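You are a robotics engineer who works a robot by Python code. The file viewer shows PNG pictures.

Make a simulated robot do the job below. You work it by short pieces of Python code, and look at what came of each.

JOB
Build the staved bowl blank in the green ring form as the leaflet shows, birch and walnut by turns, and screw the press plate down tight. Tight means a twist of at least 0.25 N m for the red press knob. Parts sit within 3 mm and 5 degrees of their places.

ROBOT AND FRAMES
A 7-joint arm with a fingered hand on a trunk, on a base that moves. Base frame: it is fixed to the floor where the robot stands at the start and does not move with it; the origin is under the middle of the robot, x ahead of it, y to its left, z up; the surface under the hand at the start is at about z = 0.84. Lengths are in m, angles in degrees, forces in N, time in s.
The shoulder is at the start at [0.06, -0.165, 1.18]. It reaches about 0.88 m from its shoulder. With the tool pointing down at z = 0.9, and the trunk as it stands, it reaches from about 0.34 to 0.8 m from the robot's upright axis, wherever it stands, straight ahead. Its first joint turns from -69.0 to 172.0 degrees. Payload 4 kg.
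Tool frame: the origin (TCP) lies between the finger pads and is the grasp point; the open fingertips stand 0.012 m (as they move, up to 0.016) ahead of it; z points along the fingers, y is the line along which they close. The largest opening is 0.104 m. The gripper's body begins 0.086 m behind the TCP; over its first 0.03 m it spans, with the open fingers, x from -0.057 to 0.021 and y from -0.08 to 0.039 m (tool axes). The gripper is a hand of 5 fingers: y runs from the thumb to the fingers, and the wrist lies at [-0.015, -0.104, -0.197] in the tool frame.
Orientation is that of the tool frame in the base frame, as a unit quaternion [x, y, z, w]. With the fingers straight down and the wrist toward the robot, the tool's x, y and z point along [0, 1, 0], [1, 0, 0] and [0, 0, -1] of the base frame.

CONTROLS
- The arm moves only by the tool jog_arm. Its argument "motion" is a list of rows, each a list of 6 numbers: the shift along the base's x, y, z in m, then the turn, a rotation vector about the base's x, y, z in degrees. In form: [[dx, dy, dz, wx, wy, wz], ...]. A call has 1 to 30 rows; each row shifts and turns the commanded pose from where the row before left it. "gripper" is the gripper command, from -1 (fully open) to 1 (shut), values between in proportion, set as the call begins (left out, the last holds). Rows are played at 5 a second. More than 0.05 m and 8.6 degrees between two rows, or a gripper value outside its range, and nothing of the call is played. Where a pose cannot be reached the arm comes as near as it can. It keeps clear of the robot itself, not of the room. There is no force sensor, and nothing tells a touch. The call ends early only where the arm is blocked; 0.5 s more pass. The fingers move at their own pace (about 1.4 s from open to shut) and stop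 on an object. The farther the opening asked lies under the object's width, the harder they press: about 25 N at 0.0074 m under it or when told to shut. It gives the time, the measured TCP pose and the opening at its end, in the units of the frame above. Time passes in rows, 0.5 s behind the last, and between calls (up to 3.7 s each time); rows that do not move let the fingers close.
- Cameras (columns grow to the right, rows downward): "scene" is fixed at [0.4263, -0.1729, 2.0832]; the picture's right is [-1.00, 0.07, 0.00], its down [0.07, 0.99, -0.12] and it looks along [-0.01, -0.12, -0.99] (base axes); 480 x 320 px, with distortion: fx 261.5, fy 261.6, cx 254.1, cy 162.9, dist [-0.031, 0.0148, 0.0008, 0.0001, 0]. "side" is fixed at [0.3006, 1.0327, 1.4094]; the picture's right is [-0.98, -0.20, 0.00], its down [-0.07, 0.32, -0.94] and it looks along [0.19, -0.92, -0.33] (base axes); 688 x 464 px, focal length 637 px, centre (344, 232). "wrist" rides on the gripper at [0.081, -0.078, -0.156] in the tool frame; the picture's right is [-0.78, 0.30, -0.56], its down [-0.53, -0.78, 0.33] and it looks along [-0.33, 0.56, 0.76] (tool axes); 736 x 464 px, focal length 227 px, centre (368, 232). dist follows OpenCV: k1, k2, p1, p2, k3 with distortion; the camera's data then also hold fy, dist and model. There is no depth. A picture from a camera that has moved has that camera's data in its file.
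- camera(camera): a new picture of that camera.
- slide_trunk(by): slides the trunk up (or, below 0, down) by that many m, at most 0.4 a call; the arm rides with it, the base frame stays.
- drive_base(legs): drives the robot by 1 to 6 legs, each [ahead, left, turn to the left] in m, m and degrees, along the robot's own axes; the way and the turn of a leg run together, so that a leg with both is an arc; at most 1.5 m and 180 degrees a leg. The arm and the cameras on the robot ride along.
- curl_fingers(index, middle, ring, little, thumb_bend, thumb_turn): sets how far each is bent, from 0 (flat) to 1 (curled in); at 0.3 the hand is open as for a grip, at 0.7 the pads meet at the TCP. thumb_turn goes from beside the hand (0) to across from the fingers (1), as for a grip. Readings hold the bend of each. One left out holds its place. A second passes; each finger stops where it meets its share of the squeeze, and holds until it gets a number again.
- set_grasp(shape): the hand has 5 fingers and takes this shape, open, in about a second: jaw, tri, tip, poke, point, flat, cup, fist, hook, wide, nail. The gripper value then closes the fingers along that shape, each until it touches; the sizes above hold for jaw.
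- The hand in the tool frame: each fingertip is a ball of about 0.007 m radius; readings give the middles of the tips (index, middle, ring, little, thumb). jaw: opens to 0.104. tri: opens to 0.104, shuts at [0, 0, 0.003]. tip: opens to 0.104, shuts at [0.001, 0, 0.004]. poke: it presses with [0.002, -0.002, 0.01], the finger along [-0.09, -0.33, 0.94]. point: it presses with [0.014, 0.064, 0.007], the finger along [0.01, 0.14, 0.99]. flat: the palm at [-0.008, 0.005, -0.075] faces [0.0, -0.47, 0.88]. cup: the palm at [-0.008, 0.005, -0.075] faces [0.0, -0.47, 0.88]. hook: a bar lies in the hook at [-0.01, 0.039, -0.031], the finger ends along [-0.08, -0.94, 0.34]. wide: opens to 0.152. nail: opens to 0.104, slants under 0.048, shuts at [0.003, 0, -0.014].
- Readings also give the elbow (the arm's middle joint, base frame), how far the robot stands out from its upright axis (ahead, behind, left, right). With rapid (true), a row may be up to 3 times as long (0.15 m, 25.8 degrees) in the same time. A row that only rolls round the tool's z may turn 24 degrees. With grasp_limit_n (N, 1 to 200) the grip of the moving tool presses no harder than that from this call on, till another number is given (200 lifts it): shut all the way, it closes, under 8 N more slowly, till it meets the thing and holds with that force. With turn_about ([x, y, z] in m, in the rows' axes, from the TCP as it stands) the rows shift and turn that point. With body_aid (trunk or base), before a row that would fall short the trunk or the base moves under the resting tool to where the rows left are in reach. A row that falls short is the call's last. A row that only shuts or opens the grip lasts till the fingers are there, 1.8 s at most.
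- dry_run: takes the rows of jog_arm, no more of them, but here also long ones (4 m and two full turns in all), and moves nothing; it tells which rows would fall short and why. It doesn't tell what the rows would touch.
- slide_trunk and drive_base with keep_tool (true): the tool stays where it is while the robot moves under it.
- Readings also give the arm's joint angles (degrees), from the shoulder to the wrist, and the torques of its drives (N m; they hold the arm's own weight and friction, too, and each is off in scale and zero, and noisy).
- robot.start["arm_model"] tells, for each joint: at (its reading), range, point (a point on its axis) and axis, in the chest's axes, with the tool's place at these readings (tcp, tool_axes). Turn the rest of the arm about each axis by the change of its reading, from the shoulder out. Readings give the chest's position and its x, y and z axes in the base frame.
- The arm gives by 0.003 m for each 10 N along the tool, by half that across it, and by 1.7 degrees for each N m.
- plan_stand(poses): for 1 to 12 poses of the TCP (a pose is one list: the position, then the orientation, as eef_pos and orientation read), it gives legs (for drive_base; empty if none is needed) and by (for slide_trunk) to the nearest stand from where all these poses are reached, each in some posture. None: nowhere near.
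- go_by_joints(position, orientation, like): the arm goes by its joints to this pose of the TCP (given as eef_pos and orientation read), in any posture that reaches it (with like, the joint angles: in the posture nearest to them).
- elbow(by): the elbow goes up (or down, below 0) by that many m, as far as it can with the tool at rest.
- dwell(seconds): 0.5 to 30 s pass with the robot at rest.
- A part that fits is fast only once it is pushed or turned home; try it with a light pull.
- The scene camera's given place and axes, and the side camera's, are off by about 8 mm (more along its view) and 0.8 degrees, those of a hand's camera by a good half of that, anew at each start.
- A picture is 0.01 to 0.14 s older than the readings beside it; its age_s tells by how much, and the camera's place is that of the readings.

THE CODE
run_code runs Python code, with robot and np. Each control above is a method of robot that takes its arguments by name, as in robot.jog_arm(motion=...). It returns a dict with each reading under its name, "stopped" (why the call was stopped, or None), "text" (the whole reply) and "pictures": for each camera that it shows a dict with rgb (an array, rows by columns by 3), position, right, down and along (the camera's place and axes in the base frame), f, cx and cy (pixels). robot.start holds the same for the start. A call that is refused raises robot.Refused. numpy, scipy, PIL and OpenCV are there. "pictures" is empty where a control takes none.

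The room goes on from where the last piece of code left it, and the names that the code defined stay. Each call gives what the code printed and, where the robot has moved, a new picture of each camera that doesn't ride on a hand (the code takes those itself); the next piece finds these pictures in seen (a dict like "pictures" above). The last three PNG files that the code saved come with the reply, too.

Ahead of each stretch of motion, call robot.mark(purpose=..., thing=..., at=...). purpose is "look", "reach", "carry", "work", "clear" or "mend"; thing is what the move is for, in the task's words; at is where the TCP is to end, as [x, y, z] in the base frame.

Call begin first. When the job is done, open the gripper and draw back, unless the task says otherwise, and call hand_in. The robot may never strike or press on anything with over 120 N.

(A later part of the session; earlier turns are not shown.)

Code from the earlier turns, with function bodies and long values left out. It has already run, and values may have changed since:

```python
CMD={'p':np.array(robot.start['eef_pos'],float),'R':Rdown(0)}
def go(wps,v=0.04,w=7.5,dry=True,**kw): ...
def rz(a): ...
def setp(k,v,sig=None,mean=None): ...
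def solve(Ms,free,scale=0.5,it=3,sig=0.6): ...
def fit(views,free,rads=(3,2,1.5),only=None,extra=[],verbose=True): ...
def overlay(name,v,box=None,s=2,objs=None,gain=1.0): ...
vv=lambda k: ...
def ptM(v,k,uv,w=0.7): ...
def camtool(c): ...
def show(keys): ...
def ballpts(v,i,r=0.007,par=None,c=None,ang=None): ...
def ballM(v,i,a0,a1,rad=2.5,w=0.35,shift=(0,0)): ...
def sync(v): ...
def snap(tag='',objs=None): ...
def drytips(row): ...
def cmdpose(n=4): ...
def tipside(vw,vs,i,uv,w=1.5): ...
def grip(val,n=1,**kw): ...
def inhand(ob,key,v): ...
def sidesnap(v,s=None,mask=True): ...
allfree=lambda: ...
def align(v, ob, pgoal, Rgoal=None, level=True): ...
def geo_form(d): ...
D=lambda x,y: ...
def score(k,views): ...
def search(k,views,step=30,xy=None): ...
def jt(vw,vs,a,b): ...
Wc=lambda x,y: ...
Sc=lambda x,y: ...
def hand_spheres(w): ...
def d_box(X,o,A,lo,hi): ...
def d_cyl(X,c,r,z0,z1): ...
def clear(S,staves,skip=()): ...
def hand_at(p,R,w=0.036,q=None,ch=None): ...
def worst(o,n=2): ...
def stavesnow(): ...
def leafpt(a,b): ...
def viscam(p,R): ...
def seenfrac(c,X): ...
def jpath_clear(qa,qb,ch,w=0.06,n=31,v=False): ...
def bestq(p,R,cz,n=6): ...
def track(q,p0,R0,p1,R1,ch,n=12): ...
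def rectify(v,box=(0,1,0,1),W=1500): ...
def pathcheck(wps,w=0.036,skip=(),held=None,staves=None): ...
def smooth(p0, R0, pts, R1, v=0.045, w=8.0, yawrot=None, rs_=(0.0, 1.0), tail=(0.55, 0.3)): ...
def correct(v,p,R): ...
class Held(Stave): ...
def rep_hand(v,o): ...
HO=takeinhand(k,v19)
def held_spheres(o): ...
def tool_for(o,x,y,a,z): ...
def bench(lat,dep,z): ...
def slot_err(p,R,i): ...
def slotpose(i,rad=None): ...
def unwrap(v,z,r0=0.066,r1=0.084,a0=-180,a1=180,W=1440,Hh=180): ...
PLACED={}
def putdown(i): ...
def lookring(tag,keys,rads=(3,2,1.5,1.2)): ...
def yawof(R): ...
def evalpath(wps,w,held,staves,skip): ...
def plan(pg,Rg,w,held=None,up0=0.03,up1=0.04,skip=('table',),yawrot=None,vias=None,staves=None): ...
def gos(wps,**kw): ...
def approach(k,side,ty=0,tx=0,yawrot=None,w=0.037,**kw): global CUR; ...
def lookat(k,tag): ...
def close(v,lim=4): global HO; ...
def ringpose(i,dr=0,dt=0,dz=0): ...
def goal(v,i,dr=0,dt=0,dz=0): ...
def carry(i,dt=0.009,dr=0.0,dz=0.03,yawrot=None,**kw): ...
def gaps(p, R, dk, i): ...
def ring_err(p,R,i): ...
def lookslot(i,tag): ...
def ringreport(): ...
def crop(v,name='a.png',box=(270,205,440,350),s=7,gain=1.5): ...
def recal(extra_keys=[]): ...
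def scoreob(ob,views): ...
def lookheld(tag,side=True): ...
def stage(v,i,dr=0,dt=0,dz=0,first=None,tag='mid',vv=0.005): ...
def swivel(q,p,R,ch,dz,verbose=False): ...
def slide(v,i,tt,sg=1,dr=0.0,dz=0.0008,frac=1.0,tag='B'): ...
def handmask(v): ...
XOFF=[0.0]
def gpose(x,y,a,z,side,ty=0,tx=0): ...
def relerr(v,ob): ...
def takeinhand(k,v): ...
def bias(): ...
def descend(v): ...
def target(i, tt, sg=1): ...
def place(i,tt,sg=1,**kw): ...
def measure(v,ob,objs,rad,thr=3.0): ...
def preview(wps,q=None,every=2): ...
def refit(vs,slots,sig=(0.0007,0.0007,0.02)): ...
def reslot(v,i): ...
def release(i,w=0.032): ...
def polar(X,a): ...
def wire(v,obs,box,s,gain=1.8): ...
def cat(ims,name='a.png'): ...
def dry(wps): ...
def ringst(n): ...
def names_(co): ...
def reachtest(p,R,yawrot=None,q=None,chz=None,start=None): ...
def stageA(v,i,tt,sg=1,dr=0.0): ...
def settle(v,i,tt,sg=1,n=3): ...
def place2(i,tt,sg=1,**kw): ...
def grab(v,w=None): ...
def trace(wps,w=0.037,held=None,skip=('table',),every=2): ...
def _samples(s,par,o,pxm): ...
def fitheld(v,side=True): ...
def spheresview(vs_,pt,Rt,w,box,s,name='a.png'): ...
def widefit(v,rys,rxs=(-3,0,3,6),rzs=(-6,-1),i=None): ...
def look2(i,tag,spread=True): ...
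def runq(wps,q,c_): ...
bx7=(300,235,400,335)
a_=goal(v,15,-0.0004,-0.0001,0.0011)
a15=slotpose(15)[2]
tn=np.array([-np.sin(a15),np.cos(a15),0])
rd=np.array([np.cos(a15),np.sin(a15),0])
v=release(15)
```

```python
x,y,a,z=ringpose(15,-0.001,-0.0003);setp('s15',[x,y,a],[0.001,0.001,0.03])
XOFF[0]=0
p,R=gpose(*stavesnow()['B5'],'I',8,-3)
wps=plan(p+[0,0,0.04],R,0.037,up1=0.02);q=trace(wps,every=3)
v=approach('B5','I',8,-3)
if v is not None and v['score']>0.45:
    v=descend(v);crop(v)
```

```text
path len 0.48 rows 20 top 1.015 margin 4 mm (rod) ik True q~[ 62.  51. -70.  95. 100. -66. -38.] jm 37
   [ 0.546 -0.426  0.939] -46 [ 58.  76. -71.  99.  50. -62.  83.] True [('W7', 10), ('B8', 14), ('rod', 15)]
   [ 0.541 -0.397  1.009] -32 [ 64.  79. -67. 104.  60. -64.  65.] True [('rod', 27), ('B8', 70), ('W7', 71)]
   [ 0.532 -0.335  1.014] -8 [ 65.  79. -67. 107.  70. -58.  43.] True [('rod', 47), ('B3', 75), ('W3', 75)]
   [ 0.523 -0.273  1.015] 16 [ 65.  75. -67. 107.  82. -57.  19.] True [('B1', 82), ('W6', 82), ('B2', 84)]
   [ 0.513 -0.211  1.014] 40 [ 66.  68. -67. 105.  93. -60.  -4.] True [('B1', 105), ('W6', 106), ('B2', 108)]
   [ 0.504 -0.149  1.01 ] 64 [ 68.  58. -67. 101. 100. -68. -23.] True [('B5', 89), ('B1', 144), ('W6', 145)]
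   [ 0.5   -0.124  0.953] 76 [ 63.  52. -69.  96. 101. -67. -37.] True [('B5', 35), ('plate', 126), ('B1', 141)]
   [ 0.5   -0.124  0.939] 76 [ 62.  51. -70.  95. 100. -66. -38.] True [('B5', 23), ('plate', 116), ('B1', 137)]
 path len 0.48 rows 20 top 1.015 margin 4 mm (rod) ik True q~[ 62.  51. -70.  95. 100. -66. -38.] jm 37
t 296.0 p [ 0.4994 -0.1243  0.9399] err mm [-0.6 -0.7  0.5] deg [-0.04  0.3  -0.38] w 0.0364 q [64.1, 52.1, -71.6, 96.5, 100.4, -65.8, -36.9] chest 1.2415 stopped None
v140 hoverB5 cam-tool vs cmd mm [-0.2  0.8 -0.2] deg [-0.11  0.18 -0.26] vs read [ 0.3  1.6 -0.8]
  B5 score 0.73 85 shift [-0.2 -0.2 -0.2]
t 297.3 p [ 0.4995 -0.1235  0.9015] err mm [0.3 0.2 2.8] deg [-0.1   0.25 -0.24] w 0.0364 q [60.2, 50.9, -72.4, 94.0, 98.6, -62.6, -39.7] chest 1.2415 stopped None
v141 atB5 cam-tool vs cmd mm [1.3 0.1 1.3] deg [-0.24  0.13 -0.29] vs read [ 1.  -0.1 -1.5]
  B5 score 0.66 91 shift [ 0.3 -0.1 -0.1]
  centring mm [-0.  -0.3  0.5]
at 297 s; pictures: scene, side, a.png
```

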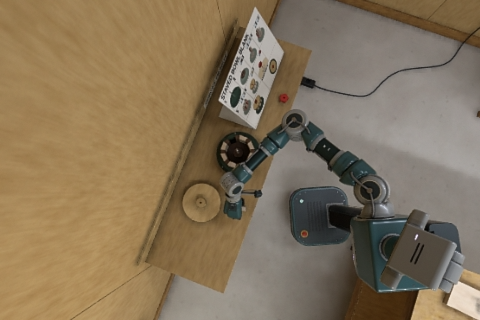

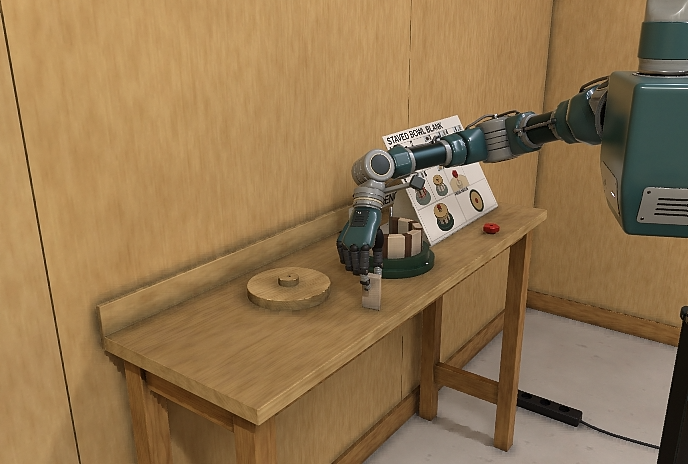

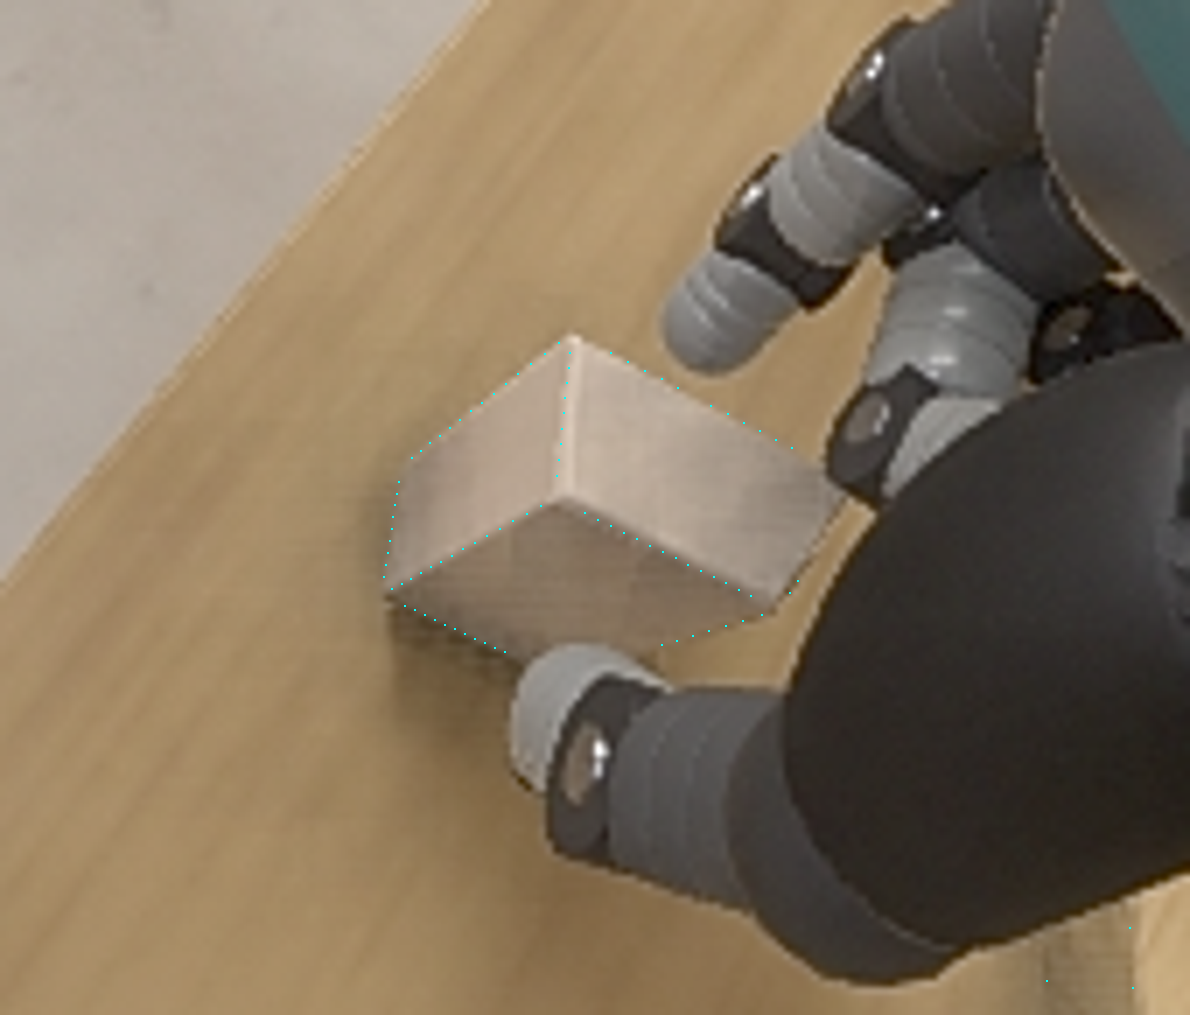

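```python
v=close(v,6);crop(v)
ph,Rh=tool_for(HO,*ringpose(14,0.018,-0.0006,0.027));p0=CMD['p']
for mid in ([0.565,-0.34],):
    pts=[p0+[0,0,0.06],p0+[0,0,0.11],np.r_[mid,1.02],np.r_[ph[:2],1.015],ph+[0,0,0.03],ph]
    wps=smooth(p0,CMD['R'],pts,Rh,rs_=(0.12,0.85));q=trace(wps,0.018,held_spheres(HO),every=1)
```

```text
t 299.0 p [ 0.4994 -0.1235  0.9016] err mm [0.2 0.2 2.9] deg [-0.1   0.25 -0.24] w 0.0152 q [60.3, 50.9, -72.4, 94.0, 98.6, -62.6, -39.7] chest 1.2415 stopped None
[-0.0001, 0.0139, 0.0034] [0.0003, -0.0147, 0.0027]
v142 gripB5 cam-tool vs cmd mm [1.1 0.  1.4] deg [-0.26  0.12 -0.29] vs read [ 0.9 -0.2 -1.5]
  held score 0.79 n 66 in hand [-0.2 -0.2  3.9] [1.79 0.22 0.22] +- [0.26 0.35 0.59 0.31 0.27 0.6 ]
   [ 0.499 -0.124  0.921] 76 [ 62.  52. -72.  95. 100. -64. -39.] True [('plate', 80), ('rod', 135), ('B2', 135)]
   [ 0.499 -0.124  0.961] 75 [ 65.  53. -70.  98. 101. -67. -35.] True [('plate', 92), ('form', 147), ('B1', 152)]
   [ 0.499 -0.124  0.981] 67 [ 67.  55. -70. 102.  98. -65. -24.] True [('plate', 103), ('form', 151), ('B1', 160)]
   [ 0.502 -0.133  0.997] 59 [ 68.  58. -69. 104.  96. -63. -15.] True [('plate', 111), ('form', 148), ('B1', 153)]
   [ 0.507 -0.15   1.004] 51 [ 68.  61. -69. 106.  93. -61.  -8.] True [('plate', 112), ('form', 135), ('W6', 136)]
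   [ 0.513 -0.168  1.008] 43 [ 68.  64. -69. 107.  90. -59.  -0.] True [('plate', 113), ('B2', 118), ('W6', 118)]
   [ 0.518 -0.187  1.011] 35 [ 68.  66. -69. 108.  86. -58.   7.] True [('B2', 100), ('W6', 101), ('B1', 103)]
   [ 0.524 -0.206  1.013] 27 [ 68.  68. -69. 109.  82. -58.  15.] True [('B2', 84), ('W6', 84), ('B1', 88)]
   [ 0.53  -0.225  1.014] 19 [ 68.  70. -70. 110.  78. -57.  23.] True [('B2', 68), ('W6', 68), ('B1', 74)]
   [ 0.536 -0.243  1.015] 11 [ 68.  71. -70. 110.  73. -58.  32.] True [('B2', 54), ('W6', 55), ('B1', 63)]
   [ 0.541 -0.262  1.016] 3 [ 68.  72. -70. 110.  69. -59.  40.] True [('B2', 43), ('W6', 44), ('W3', 50)]
   [ 0.545 -0.281  1.017] -5 [ 68.  73. -70. 110.  65. -61.  48.] True [('B2', 34), ('W3', 37), ('W6', 39)]
   [ 0.549 -0.301  1.017] -13 [ 68.  73. -70. 109.  61. -63.  55.] True [('B2', 30), ('W3', 30), ('B3', 38)]
   [ 0.552 -0.32   1.018] -21 [ 68.  74. -70. 109.  58. -66.  62.] True [('W3', 30), ('B2', 30), ('B3', 31)]
   [ 0.553 -0.34   1.018] -29 [ 68.  74. -69. 108.  56. -70.  69.] True [('B3', 30), ('W3', 30), ('B2', 32)]
   [ 0.553 -0.359  1.018] -36 [ 68.  74. -69. 107.  53. -73.  76.] True [('B3', 30), ('rod', 31), ('W5', 31)]
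   [ 0.551 -0.379  1.018] -44 [ 68.  74. -69. 106.  51. -77.  82.] True [('rod', 28), ('W5', 30), ('B3', 30)]
   [ 0.547 -0.398  1.017] -52 [ 68.  74. -69. 105.  50. -80.  88.] True [('B8', 29), ('W5', 29), ('rod', 30)]
   [ 0.541 -0.416  1.016] -60 [ 68.  74. -69. 104.  49. -84.  93.] True [('W7', 28), ('B8', 28), ('W5', 34)]
   [ 0.535 -0.435  1.012] -68 [ 68.  74. -70. 103.  48. -87.  99.] True [('W7', 24), ('B8', 26), ('W8', 28)]
   [ 0.529 -0.453  0.983] -70 [ 65.  75. -71. 101.  47. -83. 101.] True [('W7', 4), ('W8', 4), ('B8', 20)]
   [ 0.529 -0.453  0.958] -70 [ 63.  75. -72. 100.  45. -80. 103.] True [('W7', 2), ('W8', 3), ('leaflet', 16)]
   [ 0.529 -0.453  0.945] -70 [ 61.  74. -73.  99.  44. -79. 104.] True [('W7', 2), ('W8', 3), ('form', 6)]
at 299 s; pictures: scene, side, a.png
```

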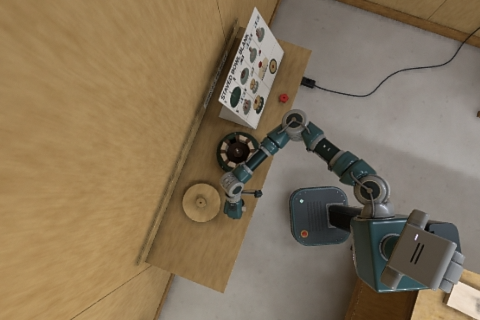

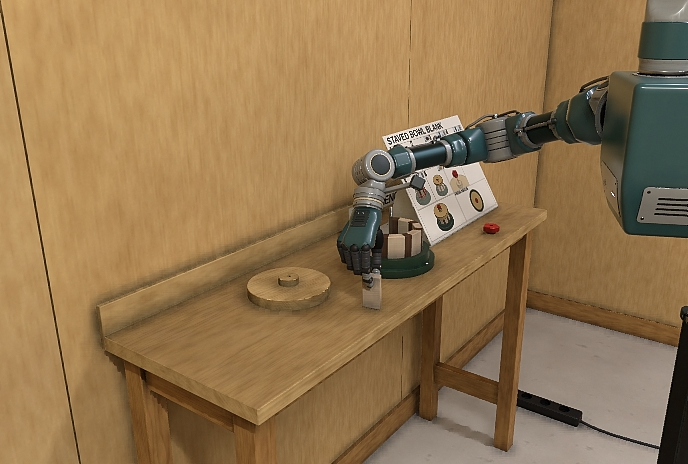

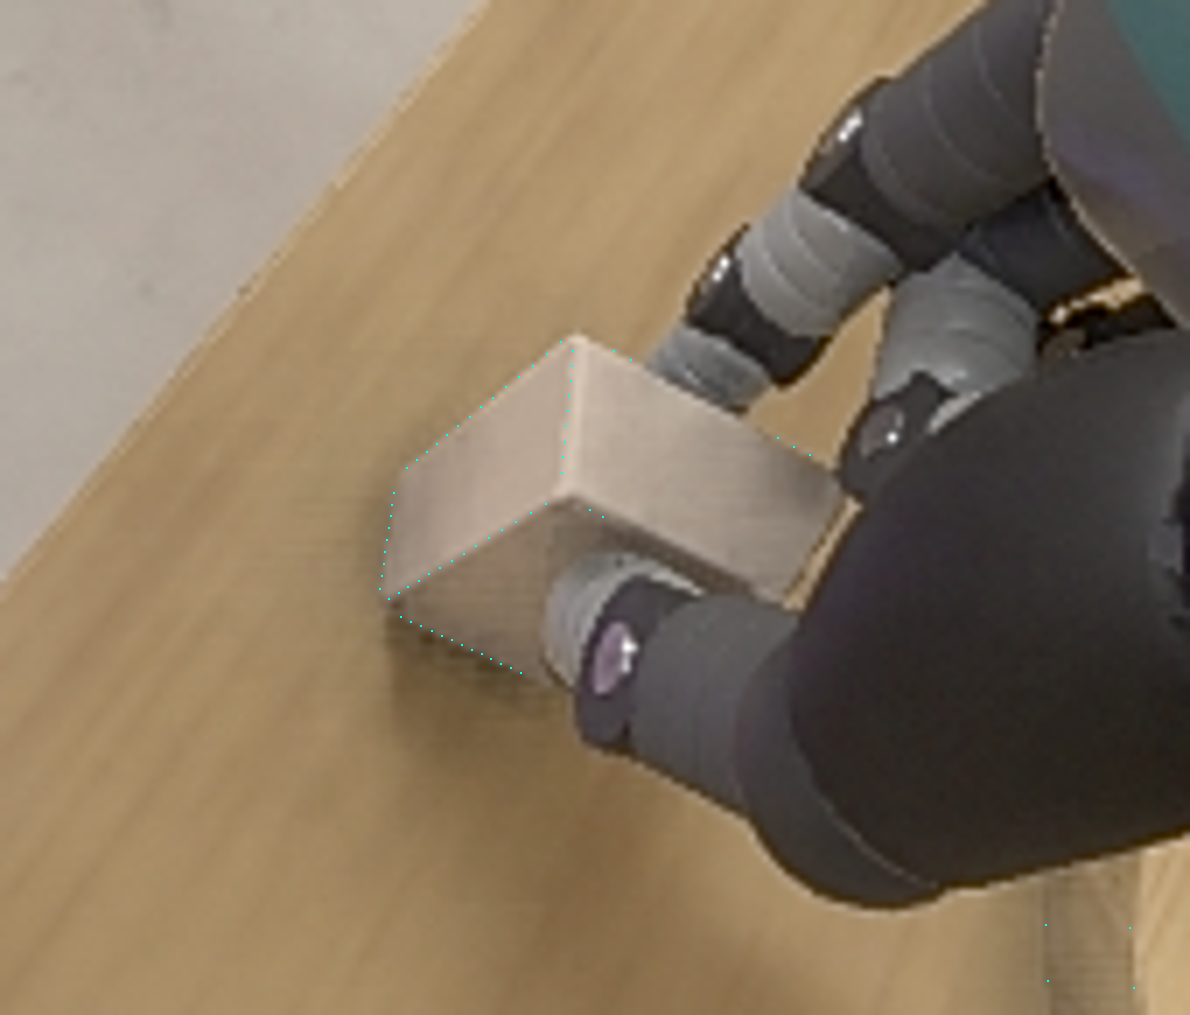

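```python
ph,Rh=tool_for(HO,*ringpose(14,0.012,-0.0006,0.080));p0=CMD['p']
pts=[p0+[0,0,0.06],p0+[0,0,0.11],np.r_[0.565,-0.34,1.018],np.r_[ph[:2]+[0.004,0.012],1.012],ph]
wps=smooth(p0,CMD['R'],pts,Rh,rs_=(0.12,0.95));q=trace(wps,0.018,held_spheres(HO),every=3)
robot.mark(purpose='carry',thing='birch stave',at=tool_for(HO,*slotpose(14))[0].tolist())
r=gos(wps);v=lookslot(14,'hover')
bx6=(260,225,430,395);cat([wire(v,[HO,PLACED[15],PLACED[13]],bx6,4.2),overlay(None,v,bx6,4.2,gain=1.8,objs=[])])
cat([wire(v['side'],[HO,PLACED[15],PLACED[13]],(355,170,415,245),11),overlay(None,v['side'],(355,170,415,245),11,gain=1.8,objs=[])],'b.png')
```

```text
[ 0.499 -0.124  0.921] 76 [ 62.  52. -72.  95. 100. -64. -39.] True [('plate', 80), ('B2', 135), ('rod', 135)]
   [ 0.501 -0.129  0.994] 58 [ 67.  58. -70. 105.  94. -62. -14.] True [('plate', 110), ('form', 150), ('B1', 156)]
   [ 0.517 -0.181  1.009] 35 [ 68.  66. -70. 109.  85. -58.   9.] True [('B2', 105), ('W6', 105), ('B1', 107)]
   [ 0.534 -0.237  1.014] 11 [ 68.  71. -70. 111.  72. -58.  33.] True [('B2', 58), ('W6', 58), ('B1', 66)]
   [ 0.548 -0.293  1.016] -12 [ 68.  73. -70. 110.  61. -64.  56.] True [('B2', 29), ('W3', 31), ('W6', 38)]
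   [ 0.554 -0.35   1.016] -36 [ 68.  73. -69. 108.  53. -73.  76.] True [('B3', 28), ('W3', 28), ('W5', 30)]
   [ 0.541 -0.406  1.014] -59 [ 68.  74. -69. 105.  49. -84.  94.] True [('B8', 25), ('W7', 26), ('W5', 28)]
   [ 0.527 -0.447  0.998] -70 [ 66.  76. -70. 103.  47. -85. 101.] True [('W7', 12), ('W8', 12), ('B8', 23)]
t 303.9 p [ 0.5274 -0.4472  1.    ] err mm [0.6 0.2 2.1] deg [ 0.14  0.12 -0.31] w 0.0152 q [67.5, 75.6, -71.0, 103.0, 47.6, -86.4, 100.9] chest 1.2416 stopped None
v143 hover14 cam-tool vs cmd mm [ 1.3 -1.8 -0.6] deg [ 0.11  0.12 -0.17] vs read [ 0.7 -2.  -2.6]
  held score 0.80 n 67 in hand [-0.2 -0.4  3.7] [2.02 0.38 1.27] +- [0.23 0.29 0.45 0.27 0.26 0.56]
  foot rad,tan [13.2 -1.1] top [13.9 -1. ] up 80.3 yaw -0.7 gaps {13: array([3.5, 2.4, 3.8, 2.7]), 15: array([4.7, 4.8, 4.8, 4.8])}
at 304 s; pictures: scene, side, a.png, b.png
```

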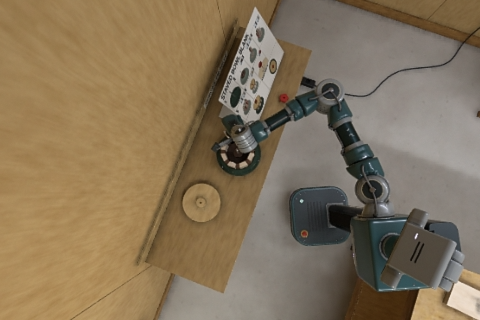

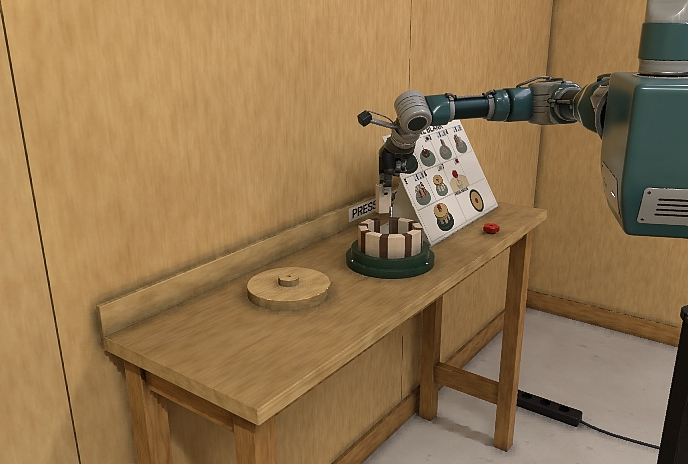

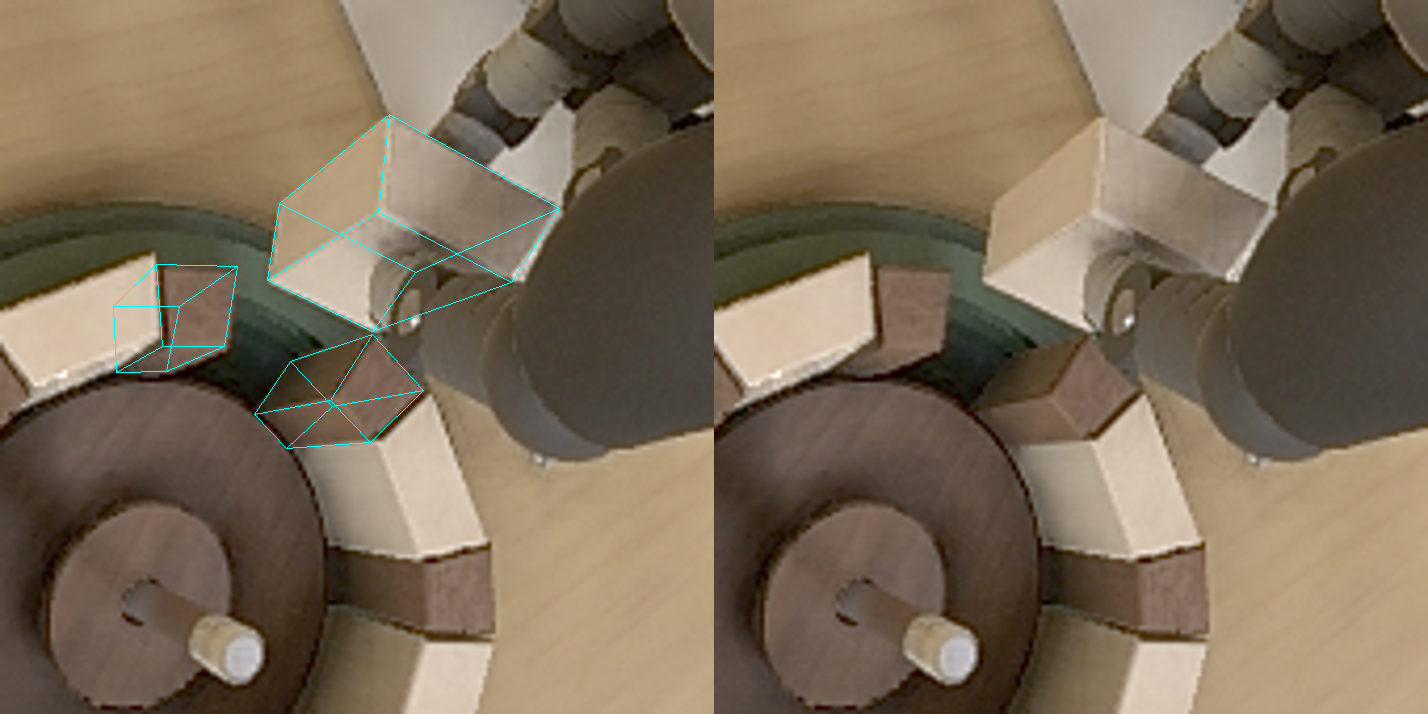

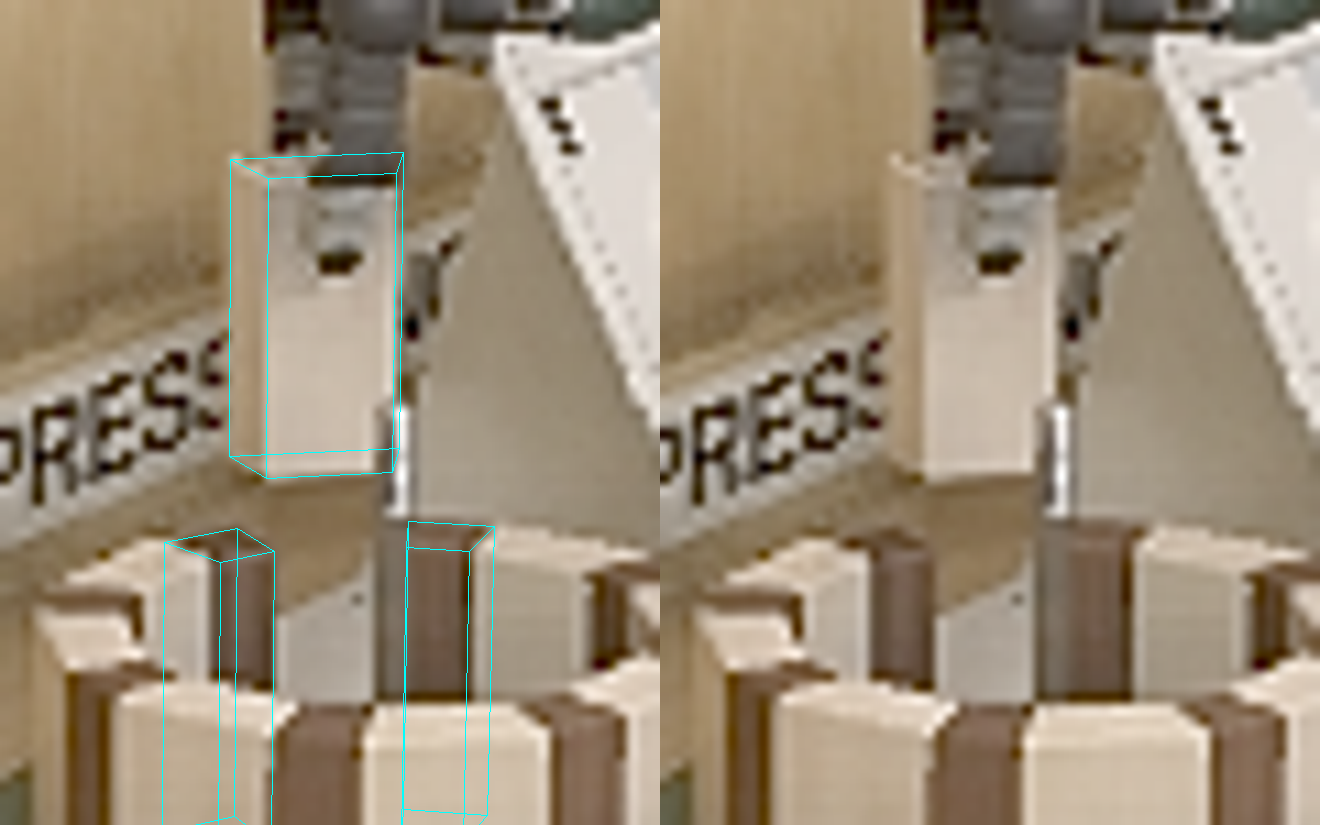

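```python
refit([v],range(16),sig=(0.0008,0.0008,0.03));ringreport();v=reslot(v,14)
def gapat(dr,dt,dy=0):
    x,y,a,z=ringpose(14,dr,dt);return gaps(np.array([x,y,z]),rz(a+np.radians(dy)),'B.d',14)
for dt in (-0.001,-0.0005,0): print(dt,gapat(-0.0005,dt))
g=gapat(-0.0005,-0.0005);dt14=-0.0005+(g[15][:2].mean()-g[13][:2].mean())/2000;print('dt',dt14,gapat(-0.0005,dt14))
def goal14(v,dr,dt,dz):
    x,y,a,z=ringpose(14,0,dt,dz);return align(v,HO,[x+dr*np.cos(a),y+dr*np.sin(a),z],rz(a))
a_=goal14(v,0.012,dt14,0.066);b_=goal14(v,0.010,dt14,0.034);c_=goal14(v,0.008,dt14,0.0245)
r=go([(a_[0],a_[1],0.008),(b_[0],b_[1],0.012),(c_[0],c_[1],0.005)],w=3)
v=lookslot(14,'A')
cat([wire(v,[HO,PLACED[15],PLACED[13]],bx7,7.2),overlay(None,v,bx7,7.2,gain=1.8,objs=[])])
cat([wire(v['side'],[HO,PLACED[15],PLACED[13]],(355,190,415,245),11),overlay(None,v['side'],(355,190,415,245),11,gain=1.8,objs=[])],'b.png')
```

```text
slot 0 [ 1.2 -0.8] yaw 1.2 gap to prev [0.4 0. ]
  slot 1 [-1.1 -1.5] yaw 0.8 gap to prev [ 0.3 -0.4]
  slot 2 [ 0.2 -1.2] yaw 0.5 gap to prev [0.9 0.4]
  slot 3 [ 0.5 -0.9] yaw -1.6 gap to prev [1.4 0.5]
  slot 4 [-0.4 -1.8] yaw 0.1 gap to prev [-0.5 -0.6]
  slot 5 [-0.6 -2.2] yaw 0.8 gap to prev [ 0.1 -0.2]
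  slot 6 [-0.1 -1.4] yaw 0.3 gap to prev [1.4 1. ]
  slot 7 [-1.6 -1.9] yaw 4.3 gap to prev [-0.5  0.2]
  slot 8 [-0.4 -1.3] yaw 1.2 gap to prev [ 1.2 -0.1]
  slot 9 [-0.2 -2.4] yaw -1.4 gap to prev [ 0.  -1.6]
  slot 10 [ 0.5 -2.2] yaw 0.2 gap to prev [0.7 0.8]
  slot 11 [ 0.6 -1.5] yaw 0.9 gap to prev [1.5 1.5]
  slot 12 [-0.6 -2. ] yaw -0.2 gap to prev [ 0.3 -0.6]
  slot 13 [-2.  -0.8] yaw 0.5 gap to prev [1.3 1.4]
  slot 15 [-1.7 -0.5] yaw 0.6 gap to prev None
  held score 0.80 n 67 in hand [-0.2 -0.5  3.7] [2.01 0.38 1.28] +- [0.23 0.29 0.45 0.27 0.26 0.56]
  foot rad,tan [13.2 -1.1] top [13.9 -1.1] up 80.2 yaw -0.7 gaps {13: array([3.4, 2.5, 3.6, 2.7]), 15: array([4.5, 4.7, 4.6, 4.8])}
-0.001 {13: array([ 0.2, -0.5,  0.2, -0.5]), 15: array([0.7, 0.6, 0.7, 0.6])}
-0.0005 {13: array([0.6, 0.1, 0.6, 0.1]), 15: array([0.3, 0.1, 0.3, 0.1])}
0 {13: array([1. , 0.7, 1. , 0.7]), 15: array([-0.2, -0.5, -0.2, -0.5])}
dt -0.000575 {13: array([0.5, 0. , 0.5, 0. ]), 15: array([0.3, 0.1, 0.3, 0.1])}
t 305.7 p [ 0.5275 -0.4417  0.9437] err mm [2.2 0.  1.5] deg [ 0.07 -0.22 -0.36] w 0.0152 q [61.5, 74.4, -73.3, 102.4, 42.7, -80.4, 105.7] chest 1.2416 stopped None
v144 A14 cam-tool vs cmd mm [ 1.4 -1.2 -0.4] deg [ 0.19 -0.06 -0.35] vs read [-0.8 -1.2 -1.9]
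  held (hidden) score 0.80 n 41 in hand [-0.2 -0.6  3.8] [1.87 0.57 1.17] +- [0.18 0.22 0.34 0.28 0.4  0.59]
  foot rad,tan [7.  1.3] top [6.8 0.6] up 24.6 yaw -1.9 gaps {13: array([4.4, 3.8, 3.7, 3.1]), 15: array([0.3, 0.1, 0.9, 0.8])}
at 306 s; pictures: scene, side, a.png, b.png
```

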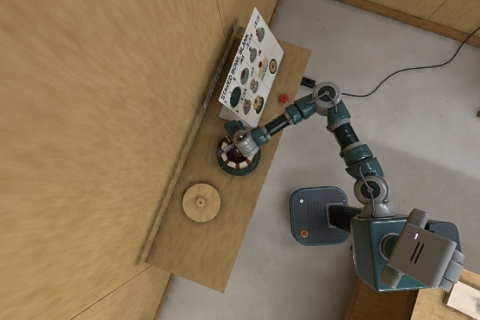

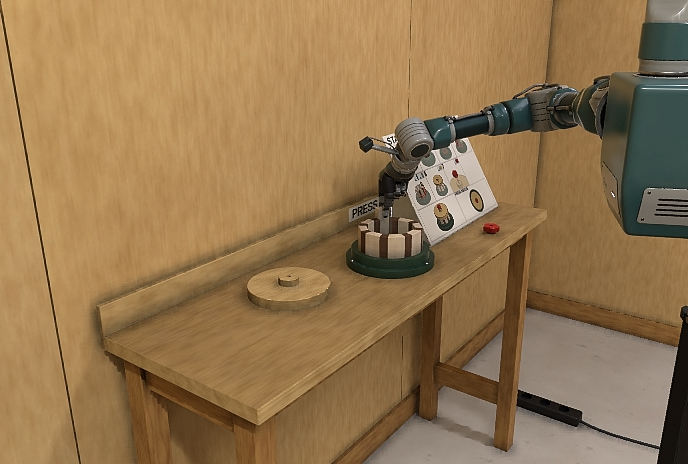

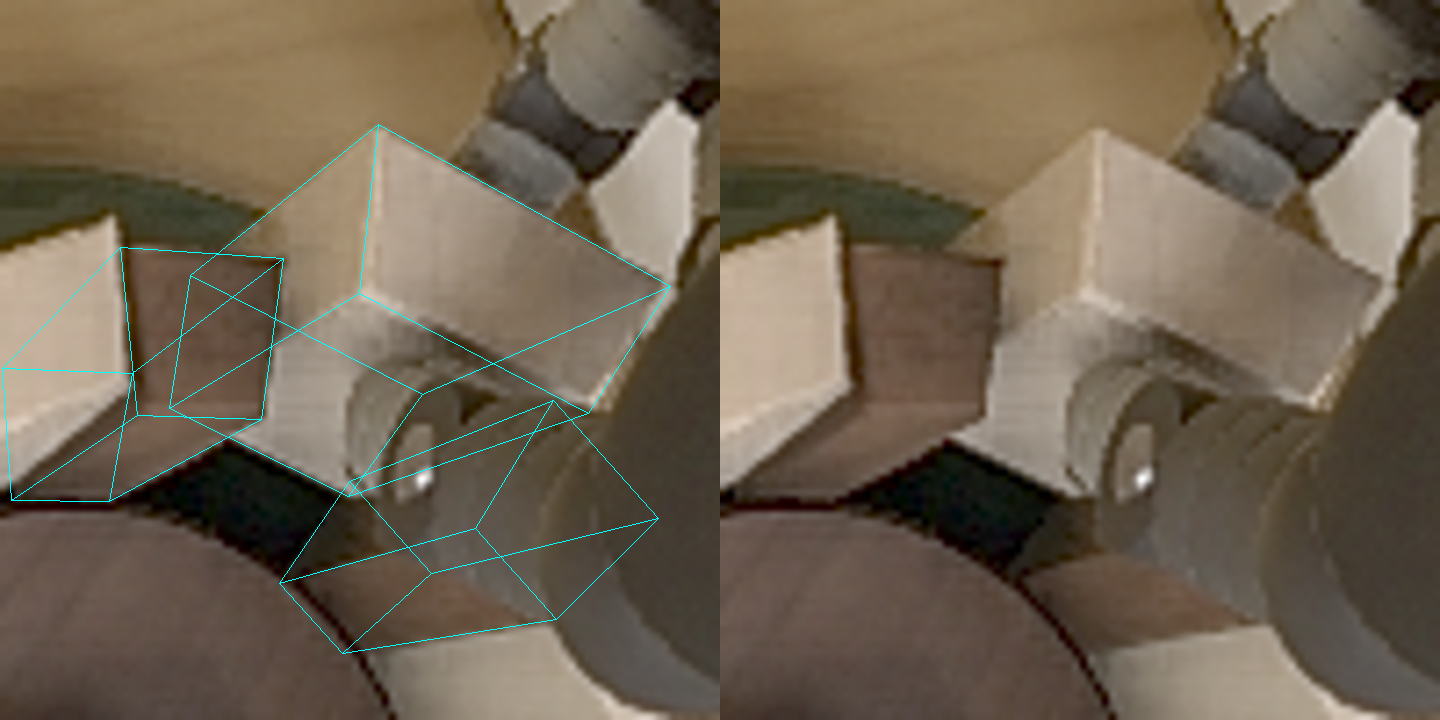

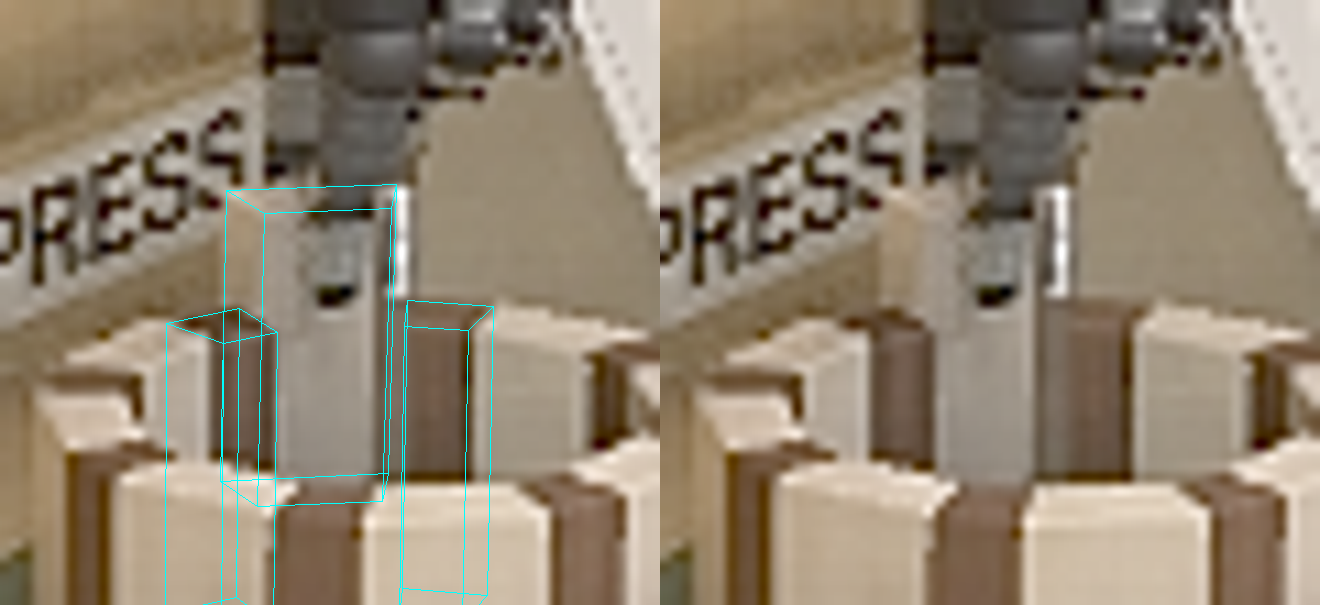

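```python
a_=goal14(v,0.005,-0.0008,0.0235);b_=goal14(v,-0.0003,-0.0008,0.0225)
r=go([(a_[0],a_[1],0.002),(b_[0],b_[1],0.002)],w=3,dry=False)
v=lookslot(14,'B')
cat([wire(v,[HO,PLACED[15],PLACED[13]],bx7,7.2),overlay(None,v,bx7,7.2,gain=1.8,objs=[])])
cat([wire(v['side'],[HO,PLACED[15],PLACED[13]],(355,190,415,245),11),overlay(None,v['side'],(355,190,415,245),11,gain=1.8,objs=[])],'b.png')
```

```text
t 307.0 p [ 0.5213 -0.4358  0.9427] err mm [-0.  -0.1  2.5] deg [ 0.23 -0.26 -0.44] w 0.0152 q [61.2, 74.4, -73.3, 103.7, 42.8, -81.5, 106.4] chest 1.2416 stopped None
v145 B14 cam-tool vs cmd mm [1.3 0.6 1.7] deg [ 0.25 -0.24 -0.31] vs read [ 1.3  0.7 -0.8]
  held (hidden) score 0.78 n 41 in hand [-0.1 -0.6  3.7] [1.81 0.72 1.26] +- [0.19 0.23 0.35 0.26 0.55 0.57]
  foot rad,tan [-0.9 -0.9] top [-1.  -1.4] up 23.6 yaw 0.0 gaps {13: array([ 0.2, -0.5, -0.3, -0.9]), 15: array([0.5, 0.4, 0.9, 0.8])}
at 307 s; pictures: scene, side, a.png, b.png
```

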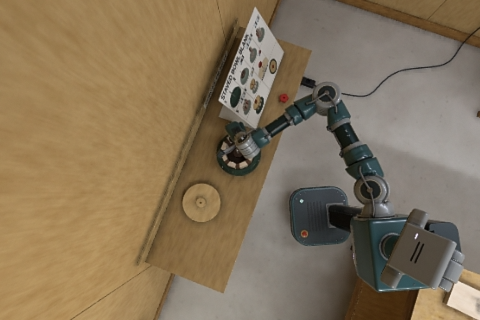

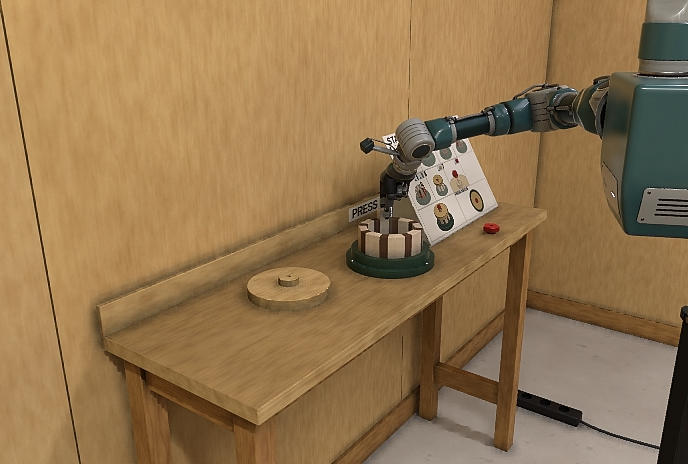

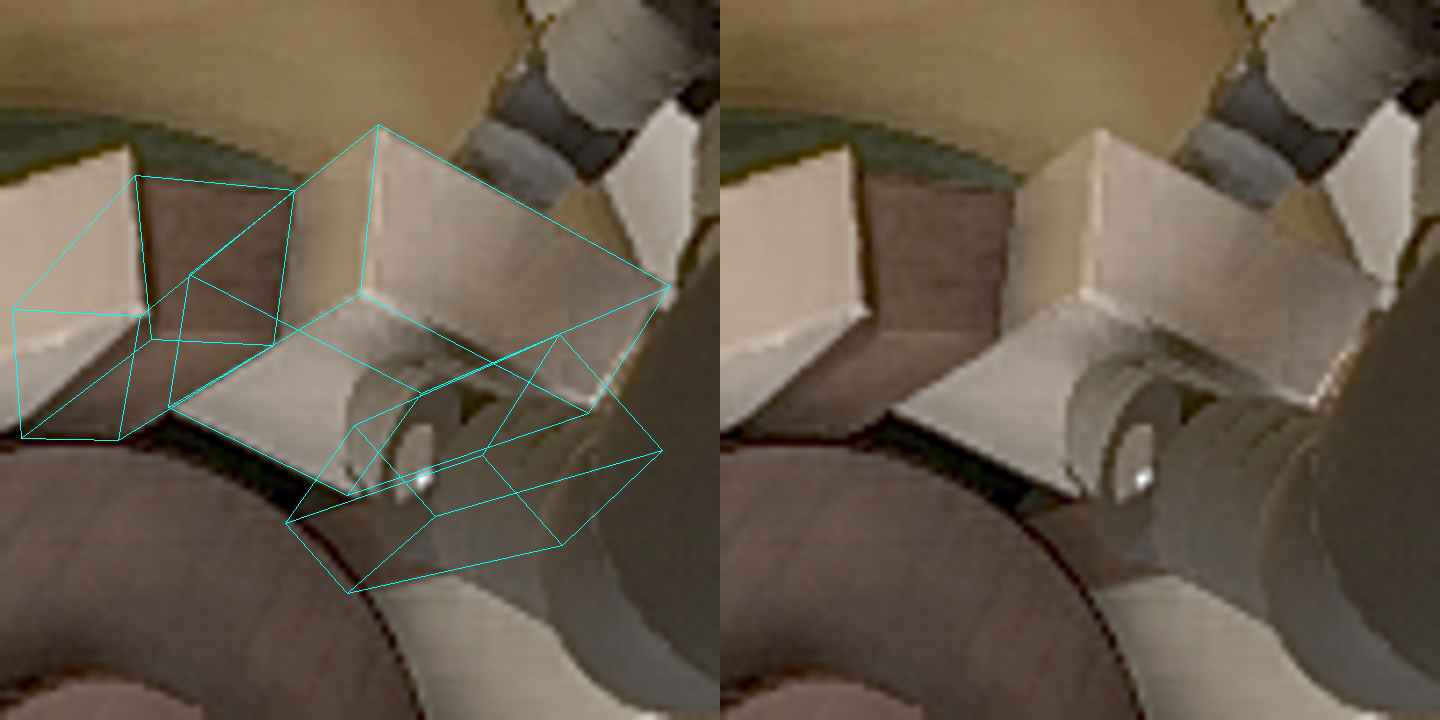

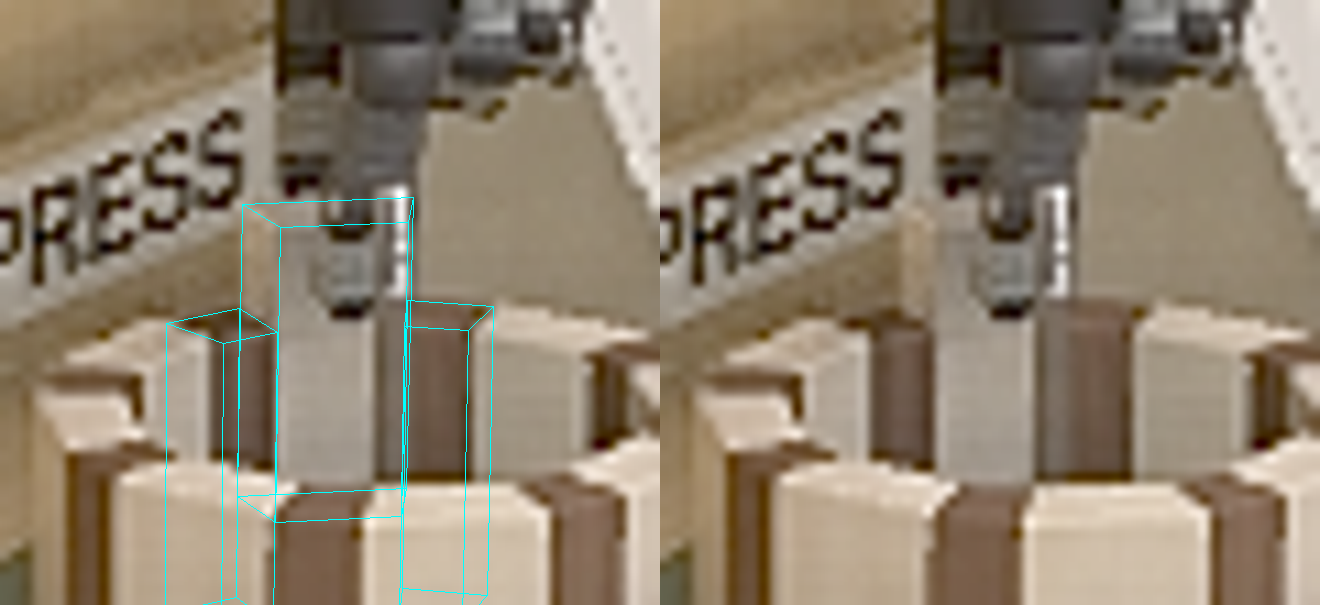

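```python
r=go([(CMD['p']+[0,0,-0.008],None,0.004),(CMD['p']+[0,0,-0.018],None,0.004),(CMD['p']+[0,0,-0.0222],None,0.003)],dry=False)
v=lookslot(14,'C')
cat([wire(v,[HO,PLACED[15],PLACED[13]],bx7,7.2),overlay(None,v,bx7,7.2,gain=1.8,objs=[])])
cat([wire(v['side'],[HO,PLACED[15],PLACED[13]],(355,190,415,245),11),overlay(None,v['side'],(355,190,415,245),11,gain=1.8,objs=[])],'b.png')
```

```text
t 308.8 p [ 0.5212 -0.4359  0.9196] err mm [-0.1 -0.2  1.6] deg [ 0.23 -0.26 -0.44] w 0.0152 q [59.0, 73.3, -74.1, 102.1, 41.1, -79.1, 107.8] chest 1.2416 stopped None
v146 C14 cam-tool vs cmd mm [ 1.3 -0.1  0.3] deg [ 0.25 -0.28 -0.26] vs read [ 1.5  0.1 -1.3]
  held (hidden) score 0.65 n 16 in hand [-0.3 -0.5  3.7] [1.92 0.33 1.03] +- [0.26 0.27 0.35 0.77 0.66 0.69]
  foot rad,tan [-0.4 -0.8] top [-0.4 -0.8] up 1.2 yaw 0.2 gaps {13: array([ 0.4, -0.2,  0.4, -0.2]), 15: array([0.6, 0.3, 0.6, 0.4])}
at 309 s; pictures: scene, side, a.png, b.png
```

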